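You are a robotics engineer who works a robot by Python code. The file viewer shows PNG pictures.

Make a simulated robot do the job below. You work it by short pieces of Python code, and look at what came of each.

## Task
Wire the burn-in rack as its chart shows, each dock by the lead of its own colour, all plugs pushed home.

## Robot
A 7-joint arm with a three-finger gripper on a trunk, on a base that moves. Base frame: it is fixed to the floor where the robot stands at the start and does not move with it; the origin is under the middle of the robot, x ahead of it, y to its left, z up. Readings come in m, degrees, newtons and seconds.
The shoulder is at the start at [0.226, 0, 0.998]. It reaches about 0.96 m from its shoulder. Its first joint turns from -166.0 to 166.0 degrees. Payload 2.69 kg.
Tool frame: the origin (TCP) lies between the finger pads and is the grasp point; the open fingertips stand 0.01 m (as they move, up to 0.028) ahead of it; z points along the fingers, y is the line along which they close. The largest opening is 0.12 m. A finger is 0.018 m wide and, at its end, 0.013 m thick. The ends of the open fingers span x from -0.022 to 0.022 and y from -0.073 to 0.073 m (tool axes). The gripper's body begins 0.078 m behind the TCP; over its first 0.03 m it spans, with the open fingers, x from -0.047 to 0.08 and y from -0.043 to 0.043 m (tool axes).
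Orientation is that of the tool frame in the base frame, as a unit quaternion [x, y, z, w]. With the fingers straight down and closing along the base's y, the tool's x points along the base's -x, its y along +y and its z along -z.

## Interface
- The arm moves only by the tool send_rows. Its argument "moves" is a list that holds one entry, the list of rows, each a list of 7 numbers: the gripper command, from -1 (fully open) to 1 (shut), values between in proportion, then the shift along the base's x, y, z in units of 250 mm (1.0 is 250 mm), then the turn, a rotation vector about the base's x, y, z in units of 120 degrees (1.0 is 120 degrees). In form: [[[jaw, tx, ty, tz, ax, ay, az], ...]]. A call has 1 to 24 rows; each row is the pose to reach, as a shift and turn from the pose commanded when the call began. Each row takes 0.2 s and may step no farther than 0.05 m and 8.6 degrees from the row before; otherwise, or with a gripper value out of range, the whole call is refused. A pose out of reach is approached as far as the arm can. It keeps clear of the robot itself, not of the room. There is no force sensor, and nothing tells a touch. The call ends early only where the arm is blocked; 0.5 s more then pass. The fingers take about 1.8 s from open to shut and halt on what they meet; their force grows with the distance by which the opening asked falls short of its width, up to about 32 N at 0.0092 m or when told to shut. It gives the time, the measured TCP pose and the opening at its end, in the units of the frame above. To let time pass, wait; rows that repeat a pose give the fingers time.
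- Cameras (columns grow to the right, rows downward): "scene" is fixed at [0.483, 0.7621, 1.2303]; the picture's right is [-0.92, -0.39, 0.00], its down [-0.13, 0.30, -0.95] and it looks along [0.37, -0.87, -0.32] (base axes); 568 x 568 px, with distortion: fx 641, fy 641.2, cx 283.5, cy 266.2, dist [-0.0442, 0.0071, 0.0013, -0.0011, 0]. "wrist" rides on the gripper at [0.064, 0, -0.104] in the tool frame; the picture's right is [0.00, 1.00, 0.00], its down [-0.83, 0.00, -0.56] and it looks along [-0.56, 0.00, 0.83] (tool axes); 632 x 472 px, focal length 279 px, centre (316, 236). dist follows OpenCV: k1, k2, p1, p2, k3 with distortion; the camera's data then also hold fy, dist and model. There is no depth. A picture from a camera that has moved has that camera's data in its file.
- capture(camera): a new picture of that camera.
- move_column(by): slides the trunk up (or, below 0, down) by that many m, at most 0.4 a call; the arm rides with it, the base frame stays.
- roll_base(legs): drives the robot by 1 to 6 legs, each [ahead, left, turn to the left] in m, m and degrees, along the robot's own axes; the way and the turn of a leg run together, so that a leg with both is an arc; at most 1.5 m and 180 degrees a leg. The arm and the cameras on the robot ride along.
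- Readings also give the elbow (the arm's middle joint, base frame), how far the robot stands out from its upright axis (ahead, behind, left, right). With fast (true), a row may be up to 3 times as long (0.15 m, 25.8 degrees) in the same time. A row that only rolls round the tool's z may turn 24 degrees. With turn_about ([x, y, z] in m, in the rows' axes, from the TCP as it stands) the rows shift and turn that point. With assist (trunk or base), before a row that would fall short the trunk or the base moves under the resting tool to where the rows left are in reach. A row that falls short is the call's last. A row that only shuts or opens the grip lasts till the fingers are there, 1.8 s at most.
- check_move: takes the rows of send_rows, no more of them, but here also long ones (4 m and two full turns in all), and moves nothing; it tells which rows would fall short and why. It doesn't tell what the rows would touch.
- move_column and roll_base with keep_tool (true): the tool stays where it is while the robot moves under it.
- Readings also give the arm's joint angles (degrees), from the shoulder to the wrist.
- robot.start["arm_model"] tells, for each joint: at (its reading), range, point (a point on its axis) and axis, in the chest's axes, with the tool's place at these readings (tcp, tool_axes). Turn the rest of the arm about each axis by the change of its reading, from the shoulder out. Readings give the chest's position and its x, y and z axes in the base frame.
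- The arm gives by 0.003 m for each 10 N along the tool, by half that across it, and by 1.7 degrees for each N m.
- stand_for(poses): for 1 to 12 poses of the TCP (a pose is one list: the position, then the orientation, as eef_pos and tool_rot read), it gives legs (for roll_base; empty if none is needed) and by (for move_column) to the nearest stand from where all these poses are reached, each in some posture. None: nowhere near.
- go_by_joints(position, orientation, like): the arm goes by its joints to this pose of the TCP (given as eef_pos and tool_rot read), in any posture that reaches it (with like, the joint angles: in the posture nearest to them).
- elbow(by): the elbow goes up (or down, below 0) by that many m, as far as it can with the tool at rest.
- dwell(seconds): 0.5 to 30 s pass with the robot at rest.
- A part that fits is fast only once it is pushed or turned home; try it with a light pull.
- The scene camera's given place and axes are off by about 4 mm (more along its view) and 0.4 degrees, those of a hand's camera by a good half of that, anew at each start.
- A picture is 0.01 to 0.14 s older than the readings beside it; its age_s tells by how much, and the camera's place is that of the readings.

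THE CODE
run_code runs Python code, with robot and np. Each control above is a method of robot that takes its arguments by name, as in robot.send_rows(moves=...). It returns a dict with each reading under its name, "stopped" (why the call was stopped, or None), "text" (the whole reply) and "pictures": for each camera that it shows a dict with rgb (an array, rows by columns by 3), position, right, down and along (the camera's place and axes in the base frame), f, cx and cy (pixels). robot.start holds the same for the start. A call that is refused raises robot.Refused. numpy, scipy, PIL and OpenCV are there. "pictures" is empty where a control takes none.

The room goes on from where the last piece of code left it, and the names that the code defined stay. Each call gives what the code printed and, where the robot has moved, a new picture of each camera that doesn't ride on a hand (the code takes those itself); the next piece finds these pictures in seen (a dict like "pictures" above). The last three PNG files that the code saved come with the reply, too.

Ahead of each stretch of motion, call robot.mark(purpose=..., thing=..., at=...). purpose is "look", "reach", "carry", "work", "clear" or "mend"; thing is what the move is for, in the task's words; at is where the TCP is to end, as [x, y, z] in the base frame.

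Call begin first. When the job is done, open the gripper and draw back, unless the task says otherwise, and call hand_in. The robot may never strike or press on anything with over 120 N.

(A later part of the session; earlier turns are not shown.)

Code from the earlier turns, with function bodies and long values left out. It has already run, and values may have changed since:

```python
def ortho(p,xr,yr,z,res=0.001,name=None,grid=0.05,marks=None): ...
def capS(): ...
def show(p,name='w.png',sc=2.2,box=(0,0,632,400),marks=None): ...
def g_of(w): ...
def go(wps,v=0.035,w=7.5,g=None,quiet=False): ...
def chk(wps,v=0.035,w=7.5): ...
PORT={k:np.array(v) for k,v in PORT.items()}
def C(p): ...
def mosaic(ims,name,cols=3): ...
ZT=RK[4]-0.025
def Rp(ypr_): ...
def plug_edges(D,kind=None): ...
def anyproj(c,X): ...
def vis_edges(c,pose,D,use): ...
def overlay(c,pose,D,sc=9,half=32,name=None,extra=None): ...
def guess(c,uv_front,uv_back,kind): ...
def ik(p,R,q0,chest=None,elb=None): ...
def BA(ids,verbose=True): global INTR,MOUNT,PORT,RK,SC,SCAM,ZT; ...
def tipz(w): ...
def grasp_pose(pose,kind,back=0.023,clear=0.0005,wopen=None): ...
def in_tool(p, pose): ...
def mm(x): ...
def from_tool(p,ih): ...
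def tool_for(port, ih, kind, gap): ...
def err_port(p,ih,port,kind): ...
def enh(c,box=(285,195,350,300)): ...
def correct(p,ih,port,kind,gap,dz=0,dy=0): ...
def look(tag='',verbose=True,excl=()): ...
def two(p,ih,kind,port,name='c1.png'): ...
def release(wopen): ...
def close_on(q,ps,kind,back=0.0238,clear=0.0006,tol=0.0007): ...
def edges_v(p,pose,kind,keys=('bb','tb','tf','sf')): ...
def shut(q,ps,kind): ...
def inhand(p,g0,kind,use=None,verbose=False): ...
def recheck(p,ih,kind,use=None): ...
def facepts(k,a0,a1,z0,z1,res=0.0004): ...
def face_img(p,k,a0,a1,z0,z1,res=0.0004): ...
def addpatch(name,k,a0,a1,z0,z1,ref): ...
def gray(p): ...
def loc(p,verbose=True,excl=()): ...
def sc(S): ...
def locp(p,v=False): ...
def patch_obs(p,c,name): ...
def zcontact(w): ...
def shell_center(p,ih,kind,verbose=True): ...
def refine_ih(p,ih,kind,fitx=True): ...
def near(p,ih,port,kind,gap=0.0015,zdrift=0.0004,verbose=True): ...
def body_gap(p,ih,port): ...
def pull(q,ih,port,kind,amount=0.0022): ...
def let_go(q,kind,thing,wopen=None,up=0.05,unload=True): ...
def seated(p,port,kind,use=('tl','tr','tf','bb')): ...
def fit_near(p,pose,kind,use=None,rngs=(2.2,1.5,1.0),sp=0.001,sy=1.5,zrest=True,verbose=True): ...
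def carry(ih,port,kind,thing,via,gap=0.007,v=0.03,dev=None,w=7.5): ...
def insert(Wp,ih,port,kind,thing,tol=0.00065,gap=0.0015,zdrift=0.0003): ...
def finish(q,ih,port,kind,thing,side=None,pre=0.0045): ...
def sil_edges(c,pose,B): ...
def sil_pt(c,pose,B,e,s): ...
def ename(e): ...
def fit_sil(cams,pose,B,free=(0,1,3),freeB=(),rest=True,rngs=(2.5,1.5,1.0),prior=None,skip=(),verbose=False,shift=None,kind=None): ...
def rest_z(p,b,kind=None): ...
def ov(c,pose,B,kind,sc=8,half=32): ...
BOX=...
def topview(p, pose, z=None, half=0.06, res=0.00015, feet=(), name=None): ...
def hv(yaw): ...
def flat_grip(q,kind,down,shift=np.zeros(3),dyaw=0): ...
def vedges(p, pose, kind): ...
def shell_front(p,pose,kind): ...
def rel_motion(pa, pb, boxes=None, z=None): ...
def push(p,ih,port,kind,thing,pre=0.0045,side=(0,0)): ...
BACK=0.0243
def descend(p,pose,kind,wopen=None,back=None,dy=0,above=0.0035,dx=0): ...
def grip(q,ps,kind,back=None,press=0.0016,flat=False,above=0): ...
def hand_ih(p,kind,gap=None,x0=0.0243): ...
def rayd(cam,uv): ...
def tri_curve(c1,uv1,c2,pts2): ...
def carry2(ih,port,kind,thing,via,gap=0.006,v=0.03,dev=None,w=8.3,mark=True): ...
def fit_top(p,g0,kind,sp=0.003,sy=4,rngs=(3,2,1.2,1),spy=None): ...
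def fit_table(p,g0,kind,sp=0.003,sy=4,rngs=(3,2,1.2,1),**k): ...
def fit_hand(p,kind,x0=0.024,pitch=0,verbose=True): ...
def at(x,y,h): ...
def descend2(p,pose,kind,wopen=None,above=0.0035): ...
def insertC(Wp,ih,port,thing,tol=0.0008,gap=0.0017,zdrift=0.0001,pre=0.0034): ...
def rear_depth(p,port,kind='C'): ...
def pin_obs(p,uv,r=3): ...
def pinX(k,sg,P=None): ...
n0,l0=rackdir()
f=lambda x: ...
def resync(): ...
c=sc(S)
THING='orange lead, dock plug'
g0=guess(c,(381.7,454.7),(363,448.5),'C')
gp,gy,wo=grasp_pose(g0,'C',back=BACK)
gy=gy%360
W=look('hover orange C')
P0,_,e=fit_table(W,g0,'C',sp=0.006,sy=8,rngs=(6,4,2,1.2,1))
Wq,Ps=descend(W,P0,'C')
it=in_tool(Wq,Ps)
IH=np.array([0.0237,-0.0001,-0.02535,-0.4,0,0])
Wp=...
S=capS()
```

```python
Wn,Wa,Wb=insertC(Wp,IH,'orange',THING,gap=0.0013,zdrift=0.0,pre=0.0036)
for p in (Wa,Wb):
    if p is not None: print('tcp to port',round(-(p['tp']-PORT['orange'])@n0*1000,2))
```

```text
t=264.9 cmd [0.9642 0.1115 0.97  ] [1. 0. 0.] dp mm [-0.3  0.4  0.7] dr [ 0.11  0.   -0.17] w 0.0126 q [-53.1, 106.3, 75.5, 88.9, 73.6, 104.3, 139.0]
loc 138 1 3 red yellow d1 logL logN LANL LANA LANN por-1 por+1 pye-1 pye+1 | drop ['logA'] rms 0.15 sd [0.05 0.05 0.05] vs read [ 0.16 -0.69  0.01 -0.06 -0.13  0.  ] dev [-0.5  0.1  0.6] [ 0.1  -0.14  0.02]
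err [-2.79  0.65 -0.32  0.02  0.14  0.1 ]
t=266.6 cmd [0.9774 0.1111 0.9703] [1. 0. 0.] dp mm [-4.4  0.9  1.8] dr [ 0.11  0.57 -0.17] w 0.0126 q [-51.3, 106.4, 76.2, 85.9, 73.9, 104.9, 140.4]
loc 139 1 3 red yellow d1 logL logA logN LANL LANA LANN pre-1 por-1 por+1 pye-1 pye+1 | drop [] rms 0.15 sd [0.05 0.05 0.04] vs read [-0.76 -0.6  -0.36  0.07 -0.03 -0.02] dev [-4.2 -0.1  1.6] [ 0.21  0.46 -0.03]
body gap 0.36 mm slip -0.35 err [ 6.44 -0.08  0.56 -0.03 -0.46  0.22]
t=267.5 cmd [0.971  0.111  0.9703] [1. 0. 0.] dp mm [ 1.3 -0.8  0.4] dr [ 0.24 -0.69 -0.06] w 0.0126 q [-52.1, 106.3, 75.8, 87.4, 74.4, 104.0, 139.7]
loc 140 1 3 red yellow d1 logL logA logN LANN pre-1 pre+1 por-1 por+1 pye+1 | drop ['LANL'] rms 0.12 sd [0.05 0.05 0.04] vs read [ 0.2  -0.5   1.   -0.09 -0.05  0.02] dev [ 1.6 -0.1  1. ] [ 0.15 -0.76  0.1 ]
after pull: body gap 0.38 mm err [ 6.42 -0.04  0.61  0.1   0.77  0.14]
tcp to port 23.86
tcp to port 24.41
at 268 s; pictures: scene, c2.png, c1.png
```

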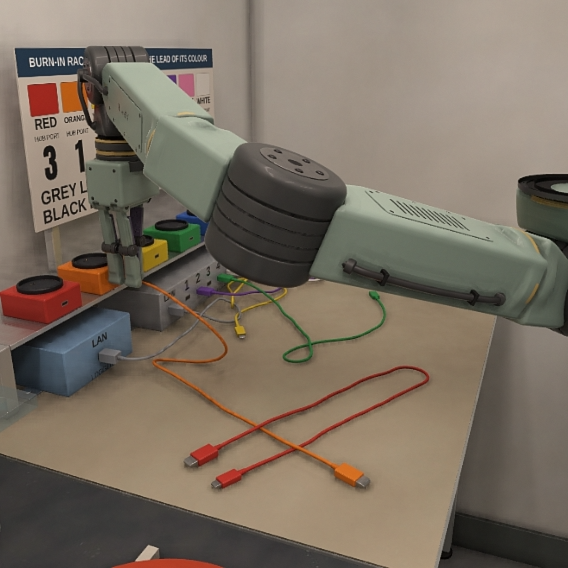

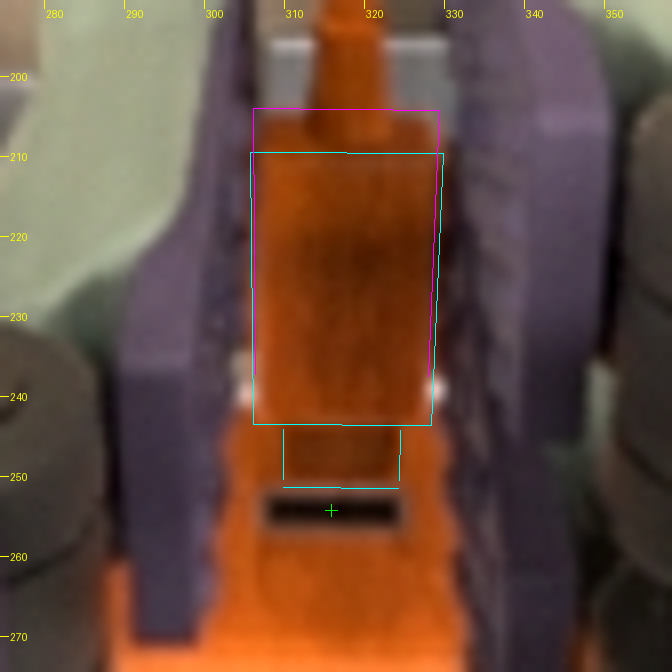

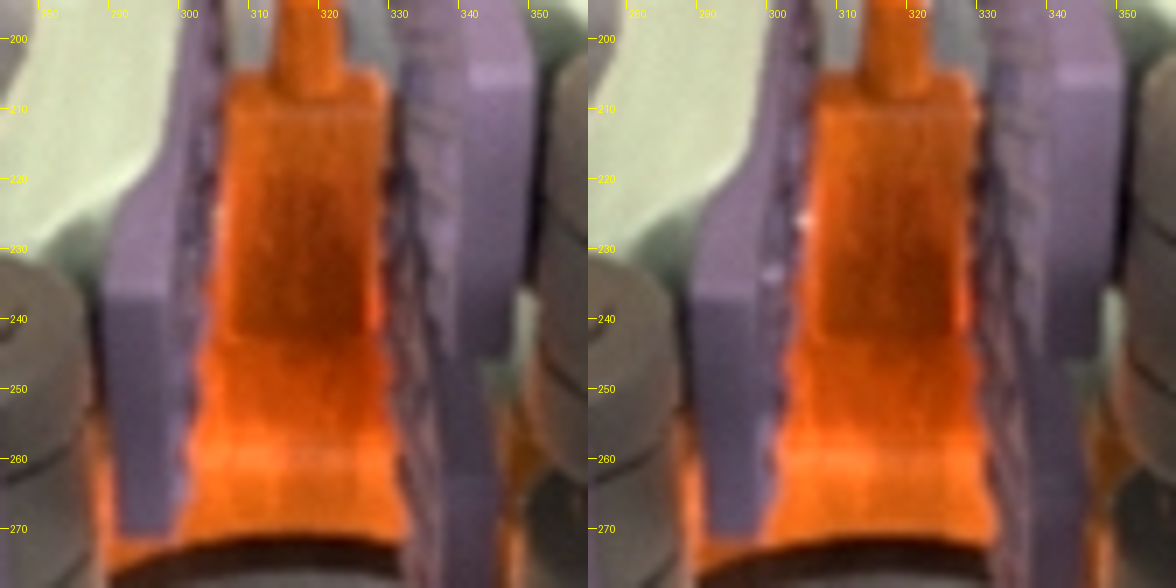

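```python
Wr=let_go(Wb,'C',THING,up=0.04); seated(Wr,'orange','C',use=('tl','tr','bb'))
THING='red lead, hub plug'; c=sc(capS())
g0=guess(c,(193.8,457),(213,446.5),'A'); print(g0); gp,gy,wo=grasp_pose(g0,'A',back=BACK)
robot.mark(purpose='reach',thing=THING,at=list(map(float,gp)))
go([([0.90,0.16,1.01],12),([0.81,0.245,0.975],45),(gp+[0,0,0.05],gy)],g=g_of(0.025),v=0.035,w=8.5)
W=look('hover red A'); show(W,'w.png')
P0,_,e=fit_table(W,g0,'A',sp=0.006,sy=8,rngs=(6,4,2,1.2,1)); print(P0,e)
mosaic([ov(enh(C(W)),P0,BOX['A'],'A',8,42),topview(W,P0,feet=[(0,0,0.025)],res=0.00018)],'c1.png',2)
```

```text
loc 141 3 red yellow green logL logA logN LANA LANN pye-1 pye+1 pgr-1 pgr+1 | drop ['LANL', 'por-1'] rms 0.13 sd [0.07 0.07 0.06] vs read [-0.18  0.12  0.16 -0.08 -0.02  0.02] dev [-0.2  1.   0.2] [-0.1  -0.33  0.12]
   [(0, 'tl', 0.42), (0, 'tl', -0.09), (0, 'tr', -0.42), (0, 'tr', 0.09), (0, 'bb', -0.0)]
orange seated gap 0.44 side 0.03 yaw -0.1 e 0.27
len 0.0244
[ 0.766   0.3091  0.8527 68.926   0.      0.    ]
t=271.7 cmd [0.7573 0.2864 0.9272] [68.9  0.   0. ] dp mm [-1.6 -0.5  1.7] dr [-0.12 -0.22 -0.12] w 0.0242 q [-99.7, 104.5, 71.5, 119.7, 68.1, 97.9, 87.0]
loc 142  | drop [] rms 0.00 sd [0.5 0.5 0.5] vs read [0. 0. 0. 0. 0. 0.] dev [-0.9 -0.3  1.6] [-0.07 -0.24  0.01]
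   0x:RT=0.19 0x:RT=0.17 0x:LT=-0.16 0x:LT=-0.21 0y:BD=-0.59 0y:BD=-0.49 0y:FT=0.79 0y:FT=0.57 sd [0.3  0.38 1.25] shift [[0.0, 0.0]]
[ 0.7663  0.3088  0.8527 65.6502  0.      0.    ] 0.4574510869683235
at 272 s; pictures: scene, w.png, c1.png
```

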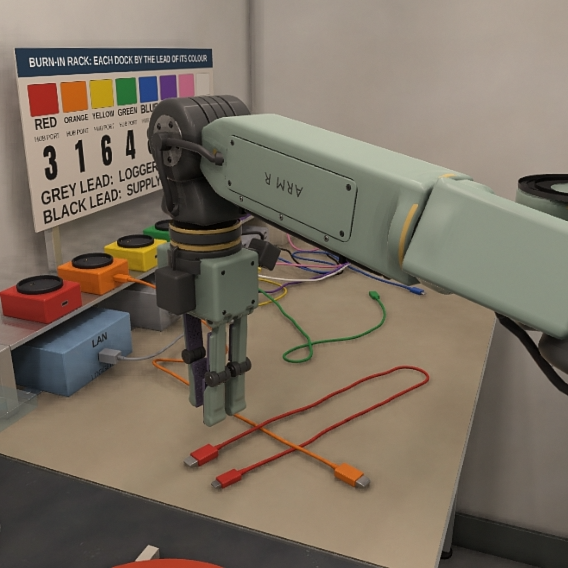

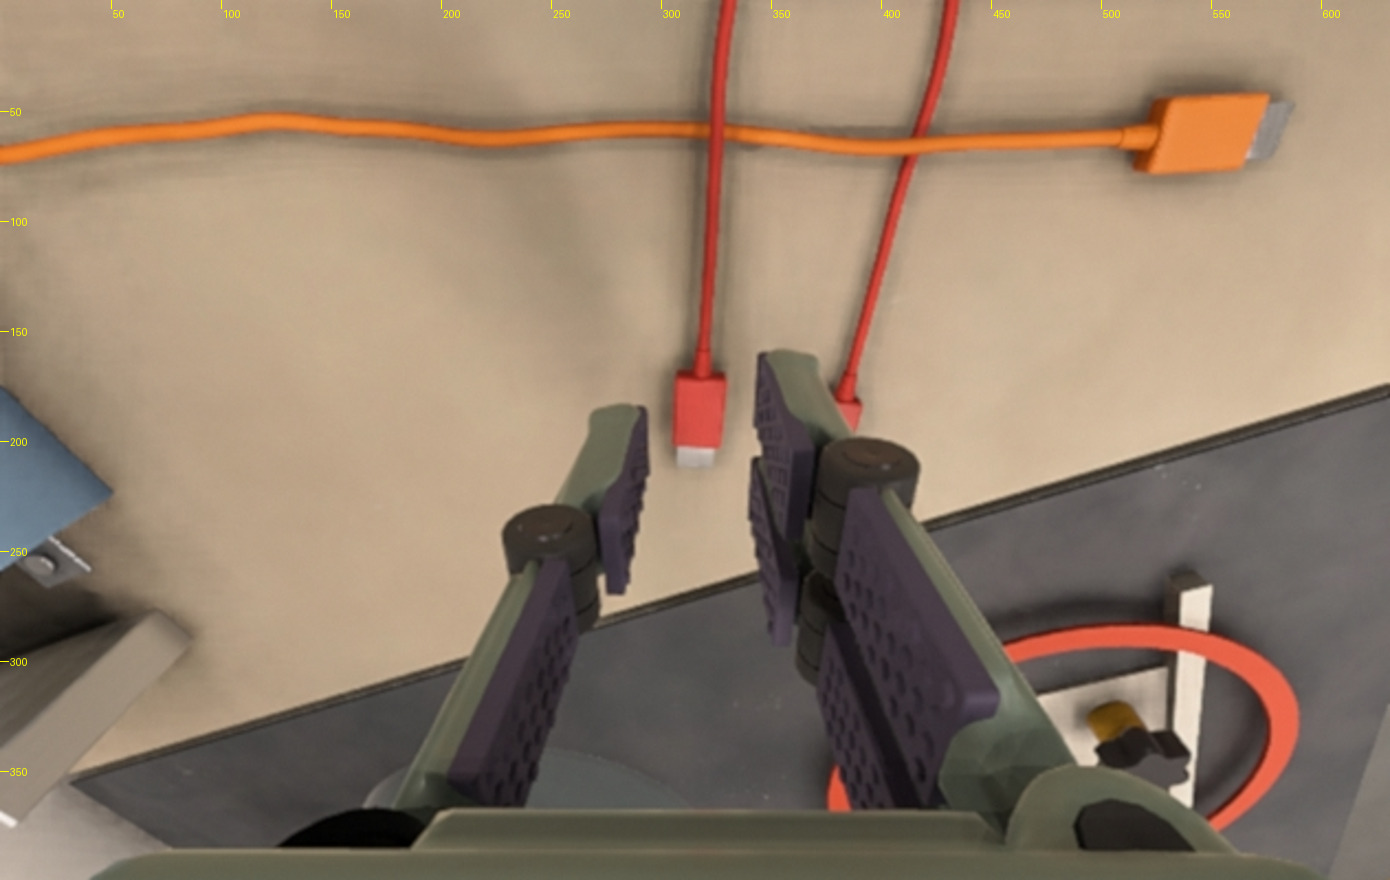

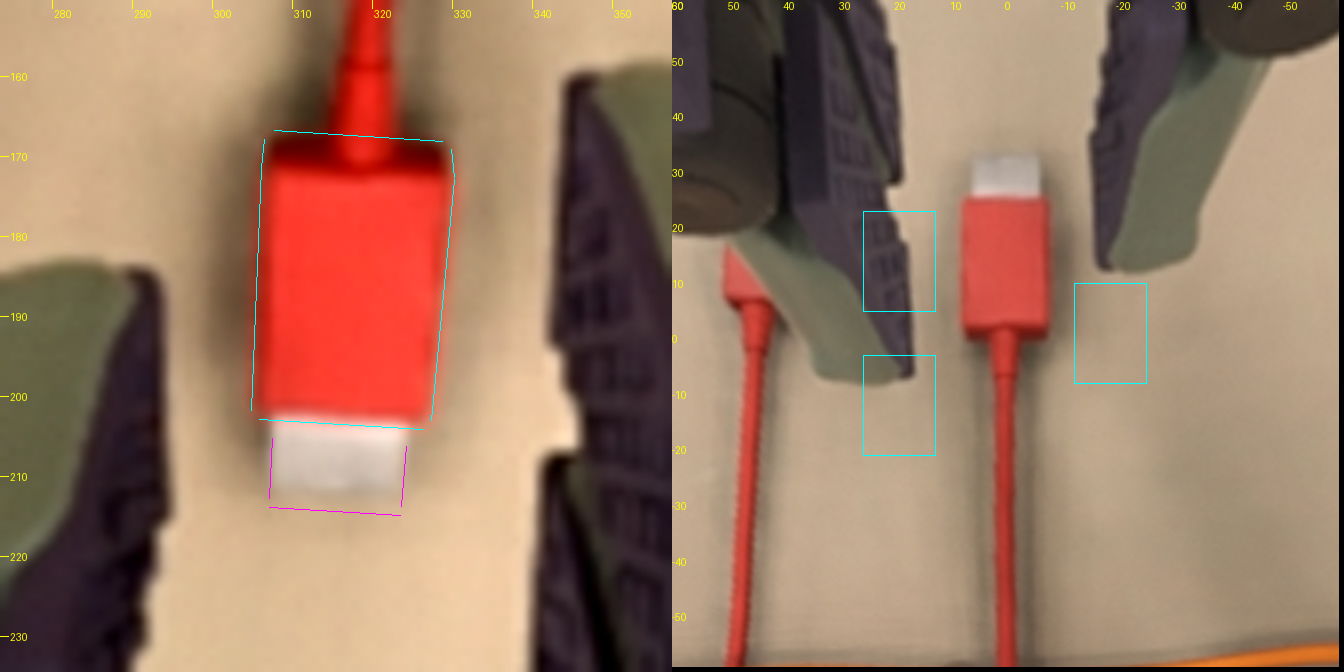

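```python
P0[3]=66.3
Wq,Ps=descend(W,P0,'A')
it=in_tool(Wq,Ps)
if abs(it[1])<0.003 and abs(it[3])<6 and abs(it[0]-BACK)<0.004:
    if abs(it[3])<3: Ps[3]-=it[3]
    Wg,IH0=grip(Wq,Ps,'A',flat=True); IH=hand_ih(Wg,'A',0.0003)
else: show(Wq,'w.png')
```

```text
t=272.9 cmd [0.7574 0.2869 0.8797] [66.3  0.   0. ] dp mm [-0.8 -0.7  1.6] dr [-0.29 -0.19  0.03] w 0.0242 q [-99.7, 100.9, 76.6, 122.5, 73.6, 94.9, 88.7]
loc 143  | drop [] rms 0.00 sd [0.5 0.5 0.5] vs read [0. 0. 0. 0. 0. 0.] dev [-0.3 -0.7  1.7] [-0.2  -0.24  0.17]
   0x:RT=-0.19 0x:RT=0.59 0x:LT=-0.14 0x:LT=-0.24 0y:BD=-0.22 0y:BD=0.13 0y:FT=1.46 0y:FT=-0.34 0z:BR=0.44 0z:BL=0.08 sd [0.21 0.16 0.74] shift [[0.0, 0.0]]
plug in tool [ 23.74   0.22 -28.65  -1.69   0.08   0.3 ] e 0.55 above contact 3.6 mm
t=275.0 cmd [0.757  0.286  0.8731] [66.3  0.   0. ] dp mm [-0.6  0.1  5.2] dr [ 0.16 -0.03  0.03] w 0.0163 q [-99.6, 100.7, 77.2, 122.8, 74.2, 94.8, 88.5]
loc 144  | drop [] rms 0.00 sd [0.5 0.5 0.5] vs read [0. 0. 0. 0. 0. 0.] dev [0.2 0.6 4.6] [ 0.2  -0.02  0.16]
tip gap 0.48 by reading before: 4.13, commanded down 5.73
   0x:RT=-0.09 0x:RT=-0.34 0x:LT=0.10 0x:LT=0.29 0y:BD=-0.19 0y:BD=-0.50 0y:FT=1.06 0y:FT=1.16 sd [0.27 0.17 0.94] shift [[0.0, 0.0]]
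in hand [ 23.87  -0.18 -25.14  -0.99  -0.19  -0.07] e 0.61
edges {'bb': array([200.33,  18.36]), 'tb': array([206.62,  21.03]), 'tf': array([243.42,  62.61])}
   0x:RT=-0.07 0x:RT=-0.32 0x:LT=0.07 0x:LT=0.27 0y:BD=-0.19 0y:BD=-0.50 0y:FT=1.11 0y:FT=1.21 sd [0.26 0.16 0.91] shift [[0.0, 0.0]]
in hand [ 23.78  -0.18 -24.96  -0.99  -0.19  -0.07] e 0.63
shell centre y -0.16 mm at x 29.0, width 11.90, strength 33
ih [ 23.43  -0.16 -24.96  -0.57   0.     0.  ]
at 275 s; pictures: scene, g.png
```

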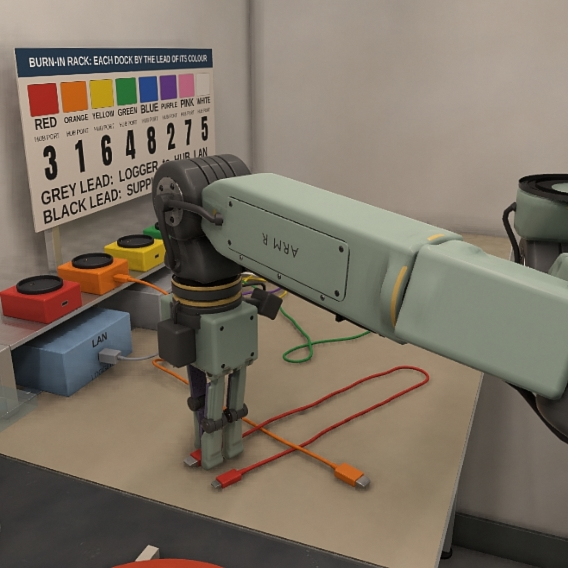

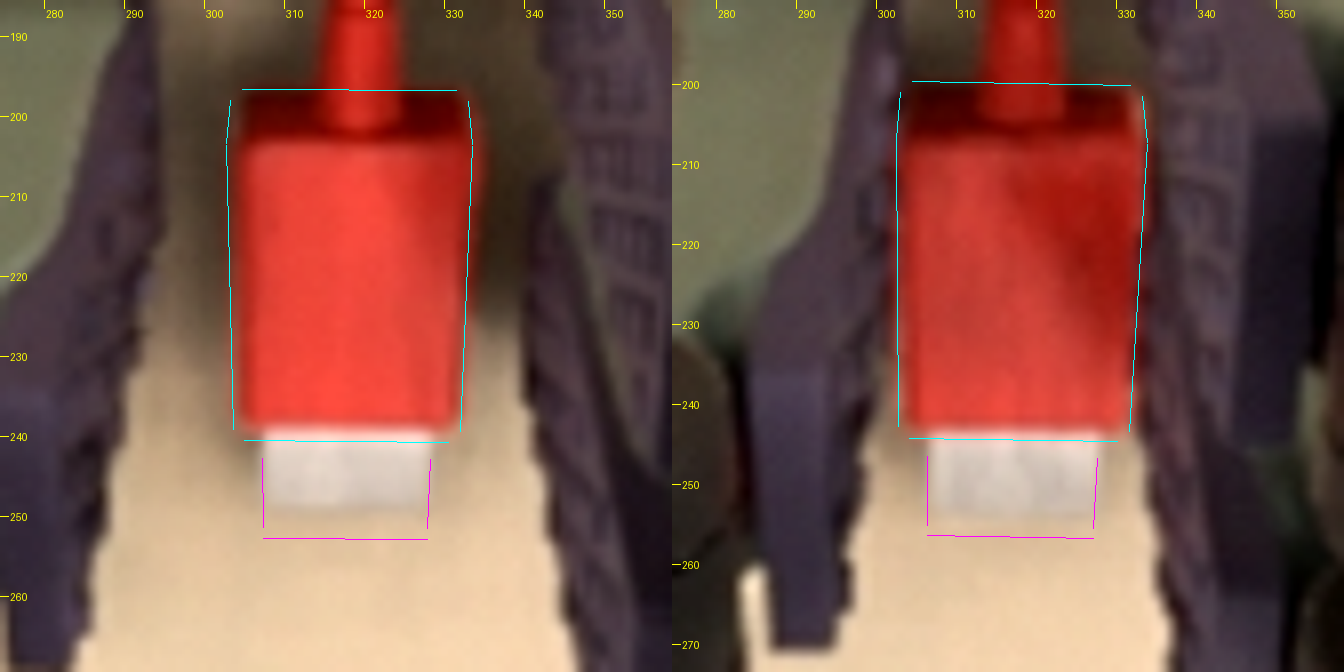

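```python
IH=np.array([0.0231,-0.00018,-0.0251,-0.6,0,0])
Wp=carry2(IH,'3','A',THING,[([0.756,0.282,0.897],65),([0.75,0.2,0.945],45),([0.765,0.06,0.96],15),([0.83,-0.055,0.95],2),([0.895,-0.086,0.935],1.2)],v=0.035)
show(Wp,'w.png'); two(Wp,IH,'A','3')
S=capS(); ortho(sc(S),(0.5,1.05),(-0.65,0.38),ZT+0.003,0.0008,'o.png')
```

```text
t=279.3 cmd [ 0.9309 -0.0884  0.8986] [1.2 0.  0. ] dp mm [0.  0.2 1.1] dr [ 0.12 -0.11 -0.14] w 0.0163 q [-34.7, 107.6, 85.3, 97.9, 72.0, 92.2, 114.6]
loc 145 d3 d5 d7 LANL LANA | drop ['1', '3', 'LANN', 'd6'] rms 0.11 sd [0.04 0.05 0.07] vs read [-0.35 -0.68 -0.09 -0.13  0.   -0.01] dev [-0.3 -0.4  0.1] [ 0.04 -0.13 -0.02]
err [-5.71 -0.37 -0.19 -0.02  0.14  0.04]
at 279 s; pictures: scene, w.png, c1.png, o.png
```

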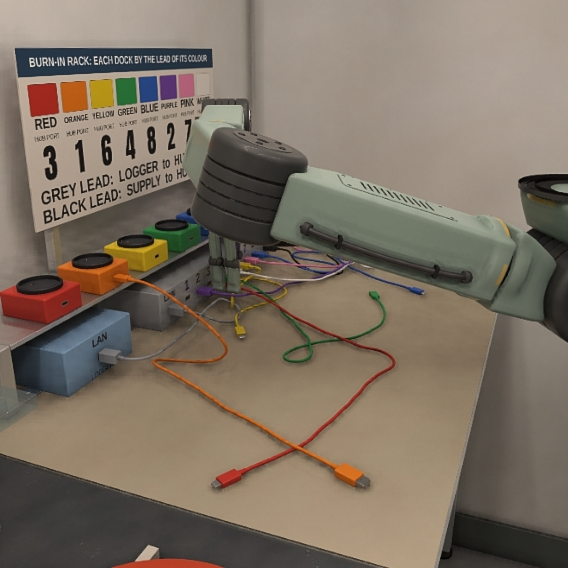

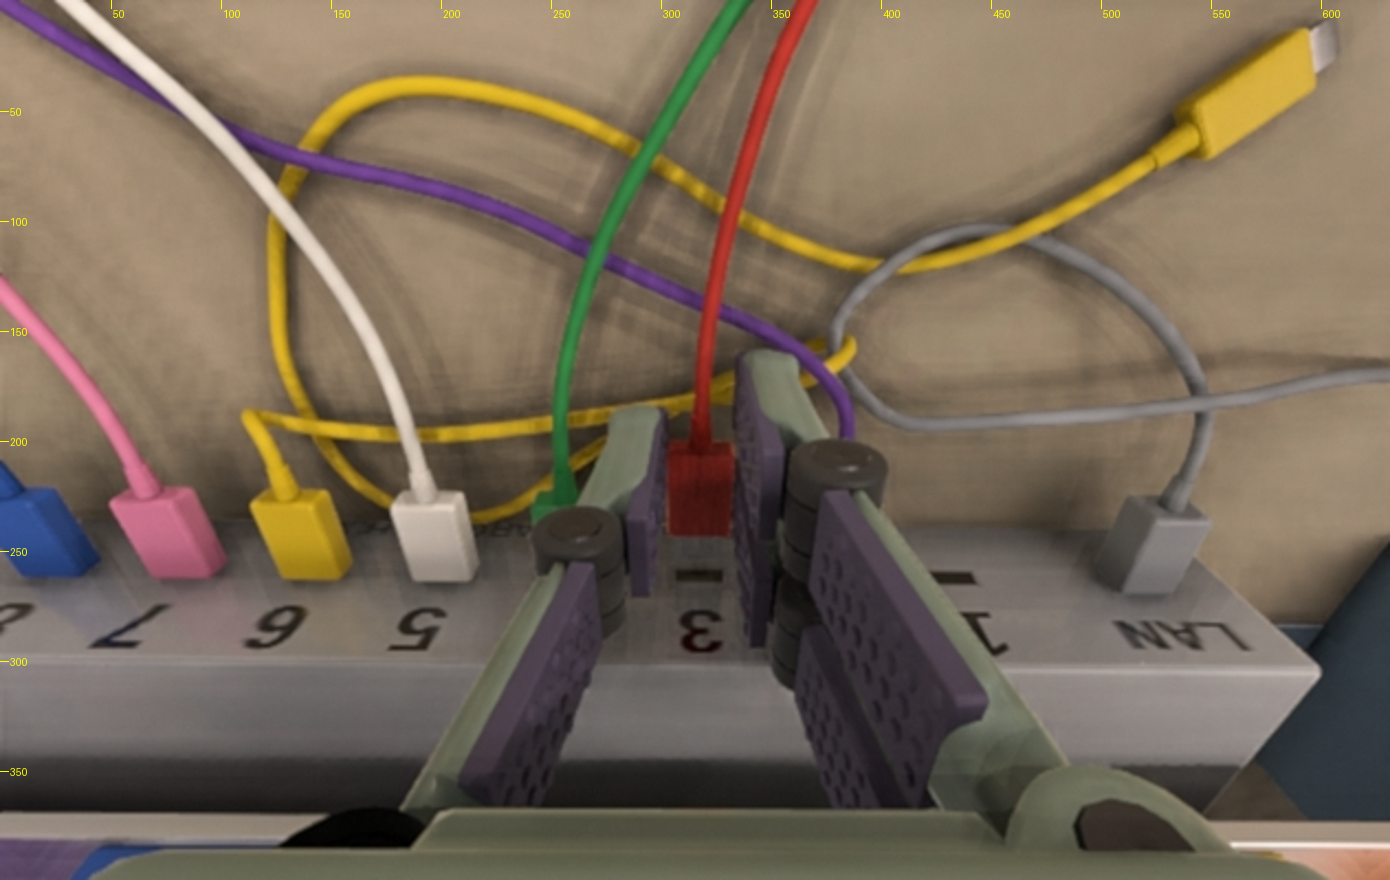

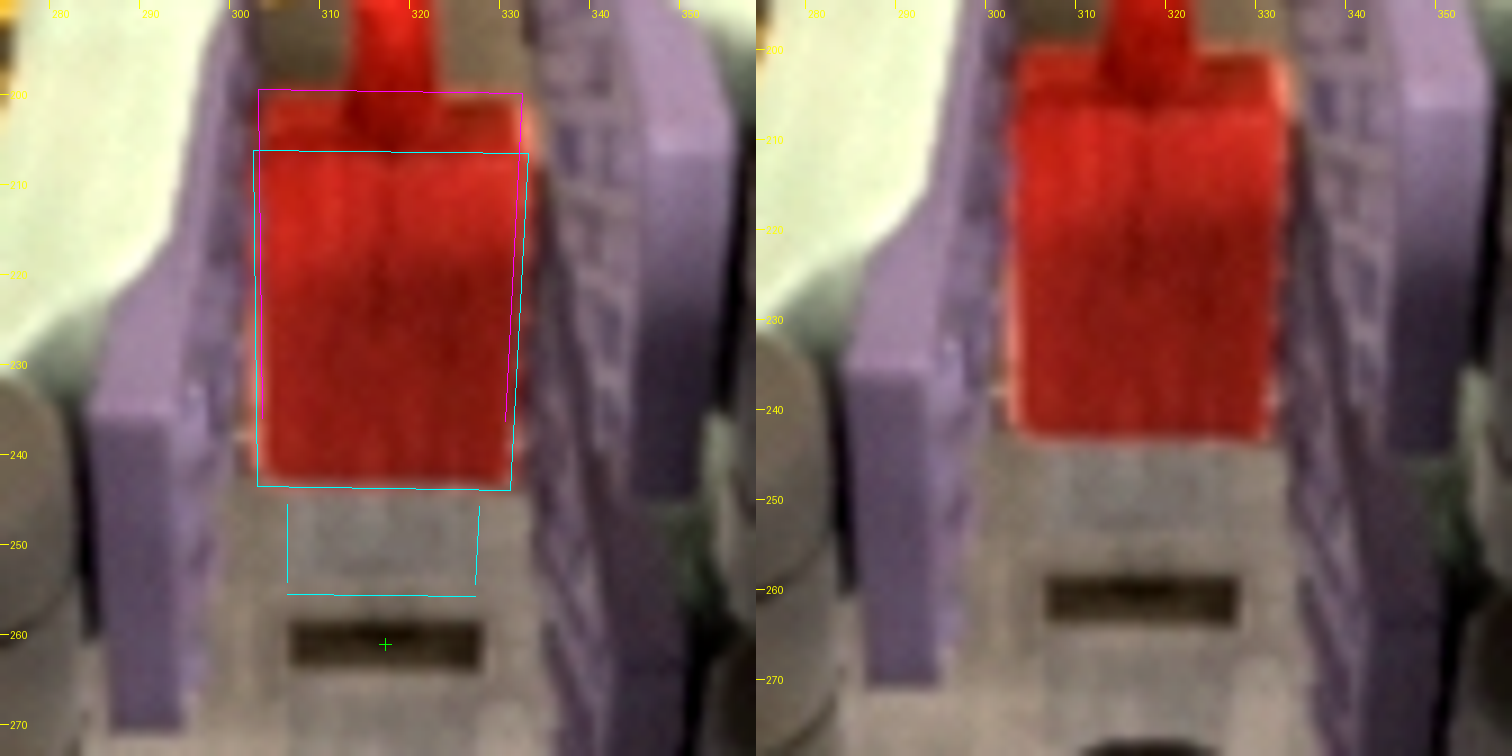

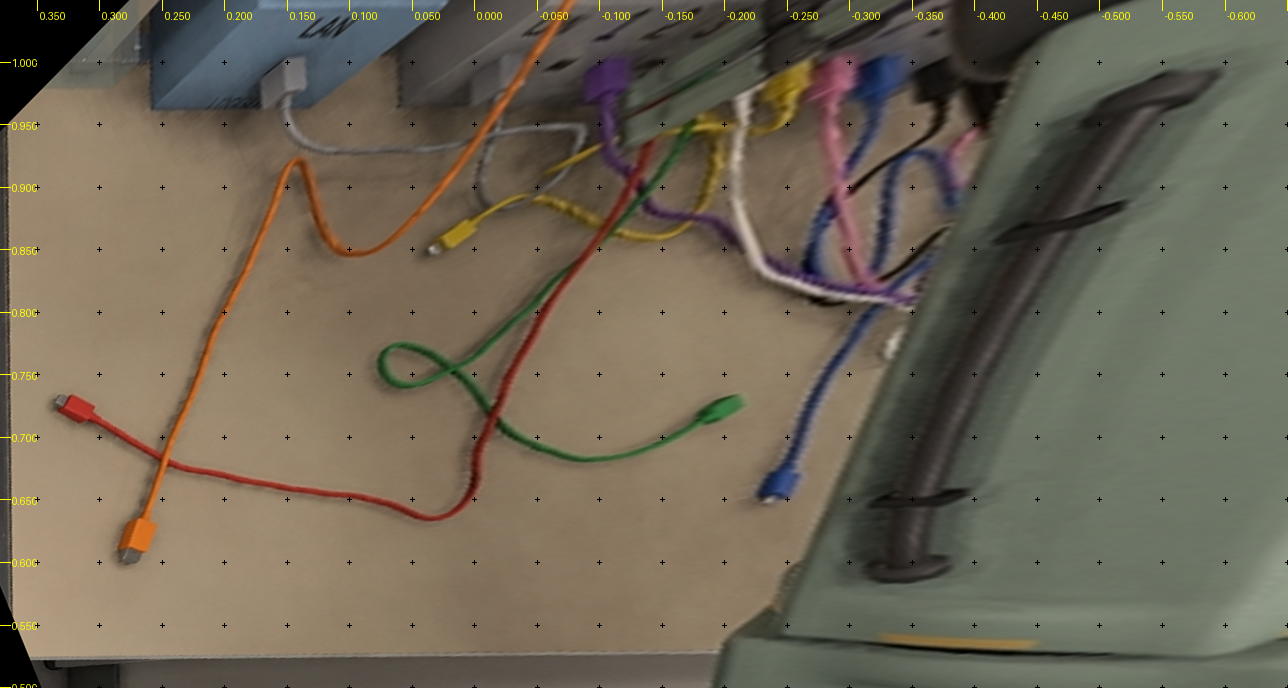

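```python
Wn,Wa,Wb=insert(Wp,IH,'3','A',THING,zdrift=0.0001,tol=0.0009,gap=0.0018)
```

```text
t=280.2 cmd [ 0.9348 -0.088   0.8987] [1.2 0.  0. ] dp mm [ 0.2 -0.3  0.3] dr [ 0.12 -0.11 -0.14] w 0.0163 q [-34.4, 107.6, 85.4, 97.0, 72.1, 92.3, 115.3]
loc 146 1 d1 d3 d5 d6 d7 LANL LANA LANN | drop [] rms 0.13 sd [0.03 0.05 0.06] vs read [-0.1  -0.19 -0.14  0.06  0.02 -0.02] dev [ 0.3 -0.1  0.2] [ 0.16 -0.08 -0.06]
err [-1.3   0.35 -0.07 -0.06  0.08  0.16]
t=282.0 cmd [ 0.9501 -0.0882  0.8987] [1.2 0.  0. ] dp mm [-2.8 -1.2  1.6] dr [ 0.11  0.46 -0.26] w 0.0163 q [-33.1, 107.2, 86.0, 94.0, 72.1, 93.0, 117.1]
loc 147 1 d1 d3 d5 d7 LANL LANA LANN | drop ['d6'] rms 0.08 sd [0.03 0.04 0.04] vs read [-0.67  0.58  0.38  0.    0.02  0.02] dev [-4.3 -0.2  0.8] [ 0.13  0.47 -0.1 ]
body gap 0.33 mm slip -0.29 err [ 9.17 -0.14  0.3  -0.1  -0.47  0.13]
t=282.9 cmd [ 0.9435 -0.0882  0.8987] [1.2 0.  0. ] dp mm [ 3.5 -1.1  1.2] dr [ 0.   -0.23 -0.14] w 0.0163 q [-33.6, 107.3, 85.7, 95.0, 72.6, 92.4, 116.5]
loc 148 1 d1 d3 d5 d7 LANL LANA LANN | drop ['d6'] rms 0.05 sd [0.03 0.04 0.04] vs read [-1.36  0.25 -0.26  0.02  0.03 -0.03] dev [ 1.9 -0.1  0.4] [-0.02 -0.25 -0.05]
after pull: body gap 0.32 mm err [ 9.18 -0.13  0.34 -0.05  0.25 -0.02]
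at 283 s; pictures: scene, c1.png
```

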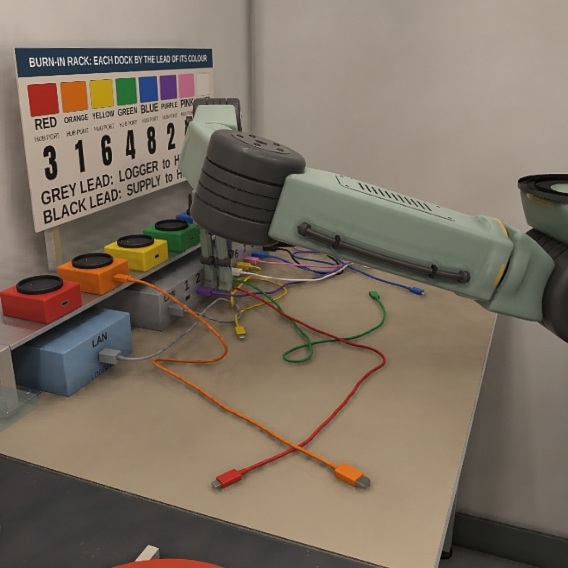

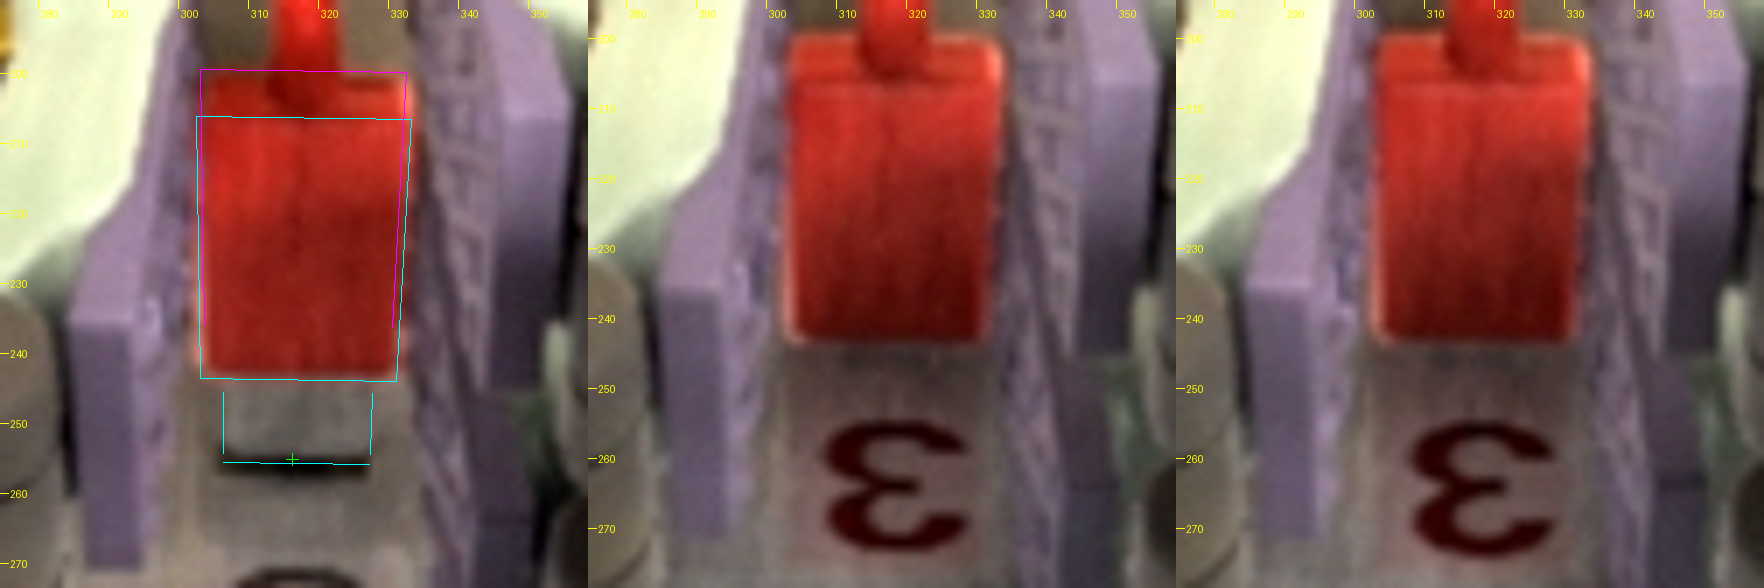

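```python
Wr=let_go(Wb,'A',THING,wopen=0.022,up=0.07); seated(Wr,'3','A')
THING='orange lead, hub plug'; c=sc(capS())
g0=guess(c,(358.5,476),(338.5,465.5),'A'); print(g0); gp,gy,wo=grasp_pose(g0,'A',back=BACK); gy=gy%360
robot.mark(purpose='reach',thing=THING,at=list(map(float,gp)))
go([([0.85,-0.02,0.98],30),([0.73,0.15,0.965],108),(gp+[0,0,0.05],gy)],g=g_of(0.025),v=0.035,w=8.5)
W=look('hover orange A'); show(W,'w.png')
P0,_,e=fit_table(W,g0,'A',sp=0.006,sy=8,rngs=(6,4,2,1.2,1)); print(P0,e)
mosaic([ov(enh(C(W)),P0,BOX['A'],'A',8,42),topview(W,P0,feet=[(0,0,0.025)],res=0.00018)],'c1.png',2)
```

```text
loc 149 blue d3 d5 d6 d7 d8 LANL LANA LANN | drop [] rms 0.18 sd [0.1  0.09 0.08] vs read [-0.75 -0.15 -0.15 -0.06 -0.01 -0.  ] dev [-1.   1.8  0.4] [-0.25  0.24 -0.08]
   [(0, 'tl', 0.49), (0, 'tl', 0.5), (0, 'tr', -0.47), (0, 'tr', -0.53), (0, 'tf', -0.14), (0, 'bb', 0.27)]
3 seated gap 0.35 side -0.05 yaw -0.4 e 0.42
len 0.0236
[  0.6099   0.2757   0.8527 159.8841   0.       0.    ]
t=290.4 cmd [0.6327 0.2673 0.9272] [159.9   0.    0. ] dp mm [-1.2 -1.7 -0.5] dr [-0.   -0.   -0.17] w 0.0248 q [-119.7, 100.4, 61.5, 137.3, 61.5, 100.5, -2.7]
loc 150  | drop [] rms 0.00 sd [0.5 0.5 0.5] vs read [0. 0. 0. 0. 0. 0.] dev [-0.3 -1.1 -0.7] [-0.08 -0.01 -0.04]
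   0x:RT=0.30 0x:RT=0.21 0x:LT=-0.22 0x:LT=-0.28 0y:BD=-0.55 0y:BD=-0.23 0y:FT=0.34 0y:FT=0.33 sd [0.24 0.3  1.42] shift [[0.0, 0.0]]
[  0.6092   0.2762   0.8527 160.9091   0.       0.    ] 0.32320232497550494
at 290 s; pictures: scene, w.png, c1.png
```

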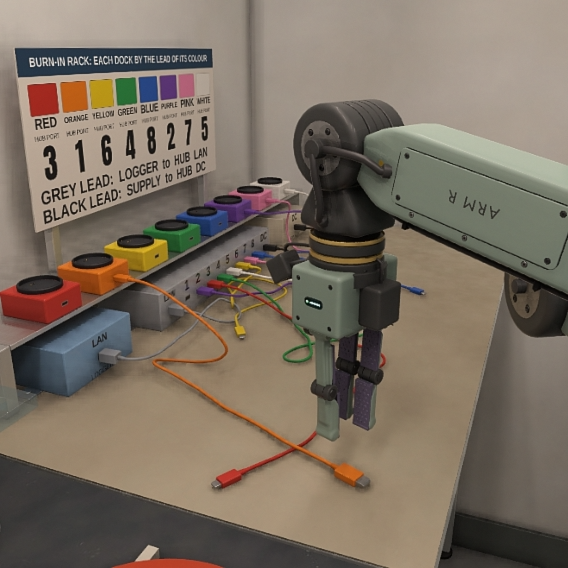

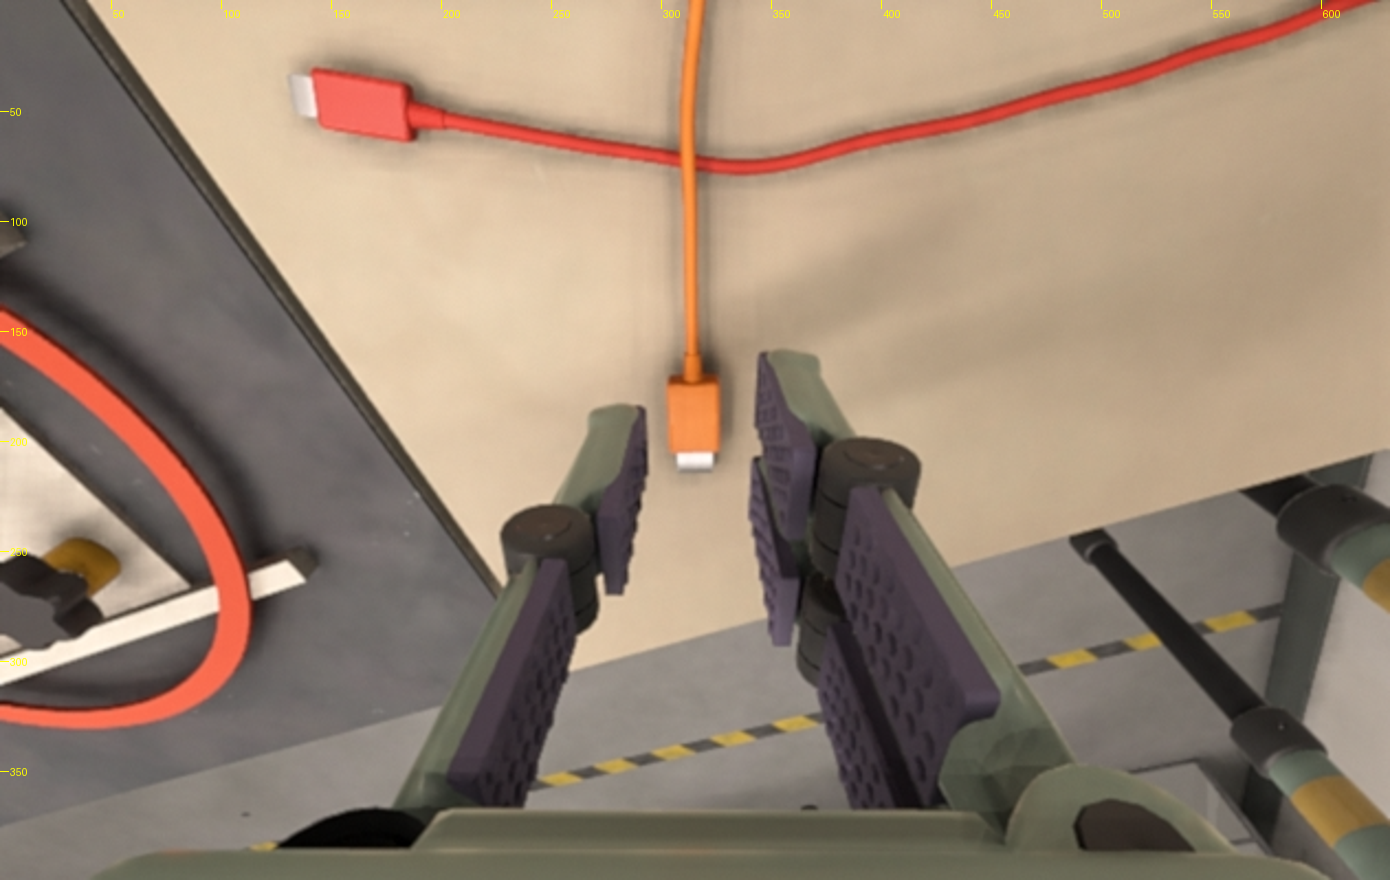

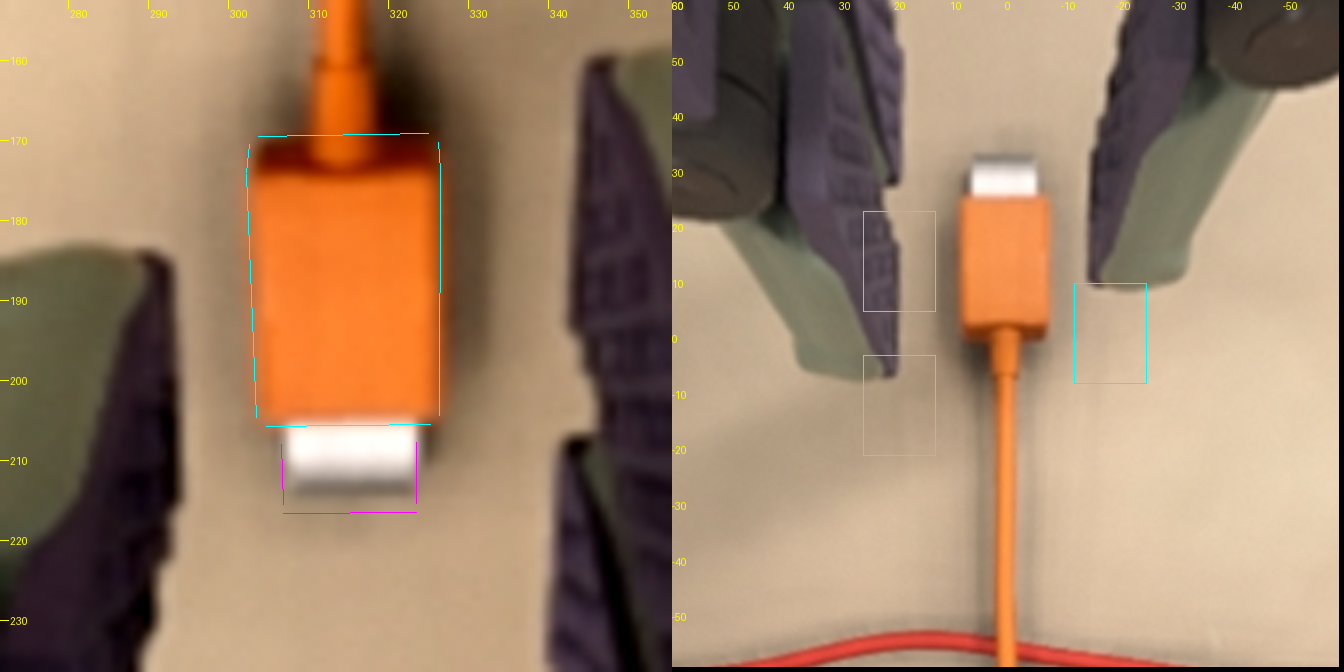

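```python
Wq,Ps=descend(W,P0,'A',back=0.0246)
it=in_tool(Wq,Ps)
if abs(it[1])<0.003 and abs(it[3])<6 and abs(it[0]-BACK)<0.004:
    if abs(it[3])<3: Ps[3]-=it[3]
    Wg,IH0=grip(Wq,Ps,'A',flat=True,back=0.0246); IH=hand_ih(Wg,'A',0.0003)
else: show(Wq,'w.png')
```

```text
t=291.2 cmd [0.6328 0.2693 0.8819] [160.9   0.    0. ] dp mm [-0.5 -1.   0.5] dr [-0.23  0.04 -0.14] w 0.0248 q [-119.6, 95.9, 68.2, 140.6, 69.1, 98.9, -4.6]
loc 151  | drop [] rms 0.00 sd [0.5 0.5 0.5] vs read [0. 0. 0. 0. 0. 0.] dev [-0.6 -1.2 -0.7] [-0.14  0.05 -0.07]
   0x:RT=0.10 0x:RT=1.07 0x:LT=-0.49 0x:LT=-0.48 0y:BD=-0.30 0y:BD=-0.25 0y:FT=0.87 0y:FT=1.10 0z:BR=0.70 0z:BL=-0.13 sd [0.21 0.35 1.12] shift [[0.0, 0.0]]
plug in tool [ 24.8   -0.16 -28.56  -1.89  -0.    -0.15] e 0.65 above contact 3.5 mm
t=293.5 cmd [0.6328 0.2693 0.8755] [160.9   0.    0. ] dp mm [-1.5 -0.5  1.7] dr [-0.13 -0.09 -0.14] w 0.016 q [-119.2, 93.9, 68.3, 140.9, 70.4, 100.3, -5.1]
loc 152  | drop [] rms 0.00 sd [0.5 0.5 0.5] vs read [0. 0. 0. 0. 0. 0.] dev [-1.5 -0.8  1.8] [-0.04 -0.03 -0.02]
tip gap 0.05 by reading before: 4.00, commanded down 5.60
   0x:RT=0.13 0x:RT=-1.12 0x:LT=-0.03 0x:LT=0.12 0y:BD=-0.47 0y:BD=-0.21 0y:FT=0.54 0y:FT=0.77 sd [0.2  0.19 0.82] shift [[0.0, 0.0]]
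in hand [ 23.95  -0.68 -24.59  -1.98   0.04  -0.02] e 0.55
edges {'bb': array([200.93,  20.59]), 'tb': array([208.91,  36.58]), 'tf': array([244.56,  83.44])}
   0x:RT=0.09 0x:RT=-1.16 0x:LT=-0.00 0x:LT=0.11 0y:BD=-0.44 0y:BD=-0.21 0y:FT=0.47 0y:FT=0.70 sd [0.2  0.19 0.8 ] shift [[0.0, 0.0]]
in hand [ 24.09  -0.66 -24.84  -1.91   0.04  -0.02] e 0.54
shell centre y 0.04 mm at x 29.3, width 11.30, strength 61
ih [ 23.74  -0.63 -24.84  -2.16   0.     0.  ]
at 294 s; pictures: scene, g.png
```

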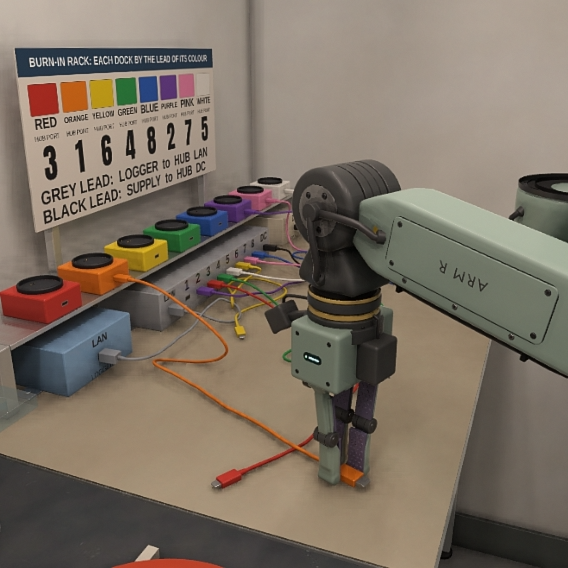

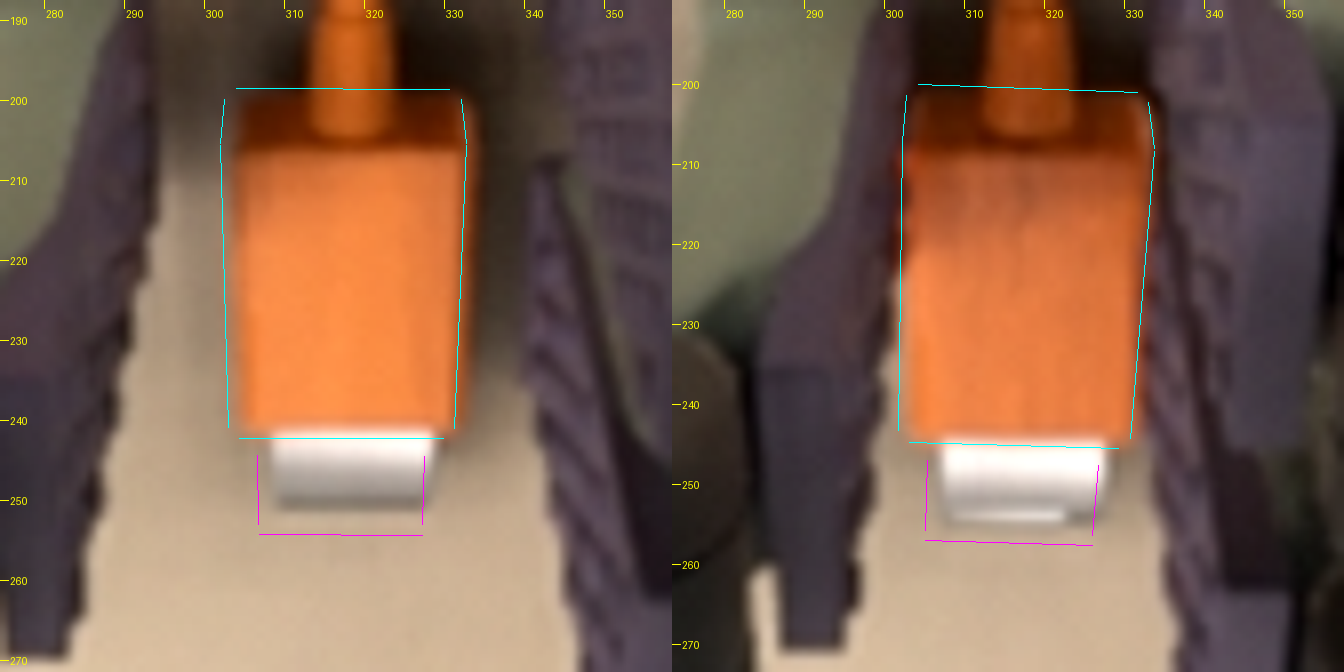

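```python
IH=np.array([0.0238,-0.0001,-0.0250,-0.4,0,0])
via=[([0.636,0.264,0.897],158),([0.675,0.16,0.93],125),([0.705,0.035,0.935],80),([0.745,-0.06,0.935],38),([0.825,-0.065,0.935],14),([0.893,-0.028,0.935],3)]
r=chk(via); assert 'every row' in r['text']
Wp=carry2(IH,'1','A',THING,via,v=0.035,w=8.5)
show(Wp,'w.png'); two(Wp,IH,'A','1')
S=capS(); ortho(sc(S),(0.5,1.05),(-0.65,0.38),ZT+0.003,0.0008,'o.png')
```

```text
every row is in reach
t=299.4 cmd [ 0.9295 -0.0204  0.8985] [1. 0. 0.] dp mm [-2.   0.5  2.2] dr [-0.12  0.23 -0.29] w 0.016 q [-43.2, 100.2, 78.3, 101.4, 77.3, 99.3, 118.9]
loc 153 d1 d3 d5 | drop [] rms 0.03 sd [0.14 0.06 0.16] vs read [ 0.04 -0.59 -0.86 -0.04  0.02  0.06] dev [-1.   0.1  0.6] [-0.13  0.19 -0.11]
err [-6.63  0.01  0.08 -0.11 -0.2  -0.12]
at 299 s; pictures: scene, w.png, c1.png, o.png
```

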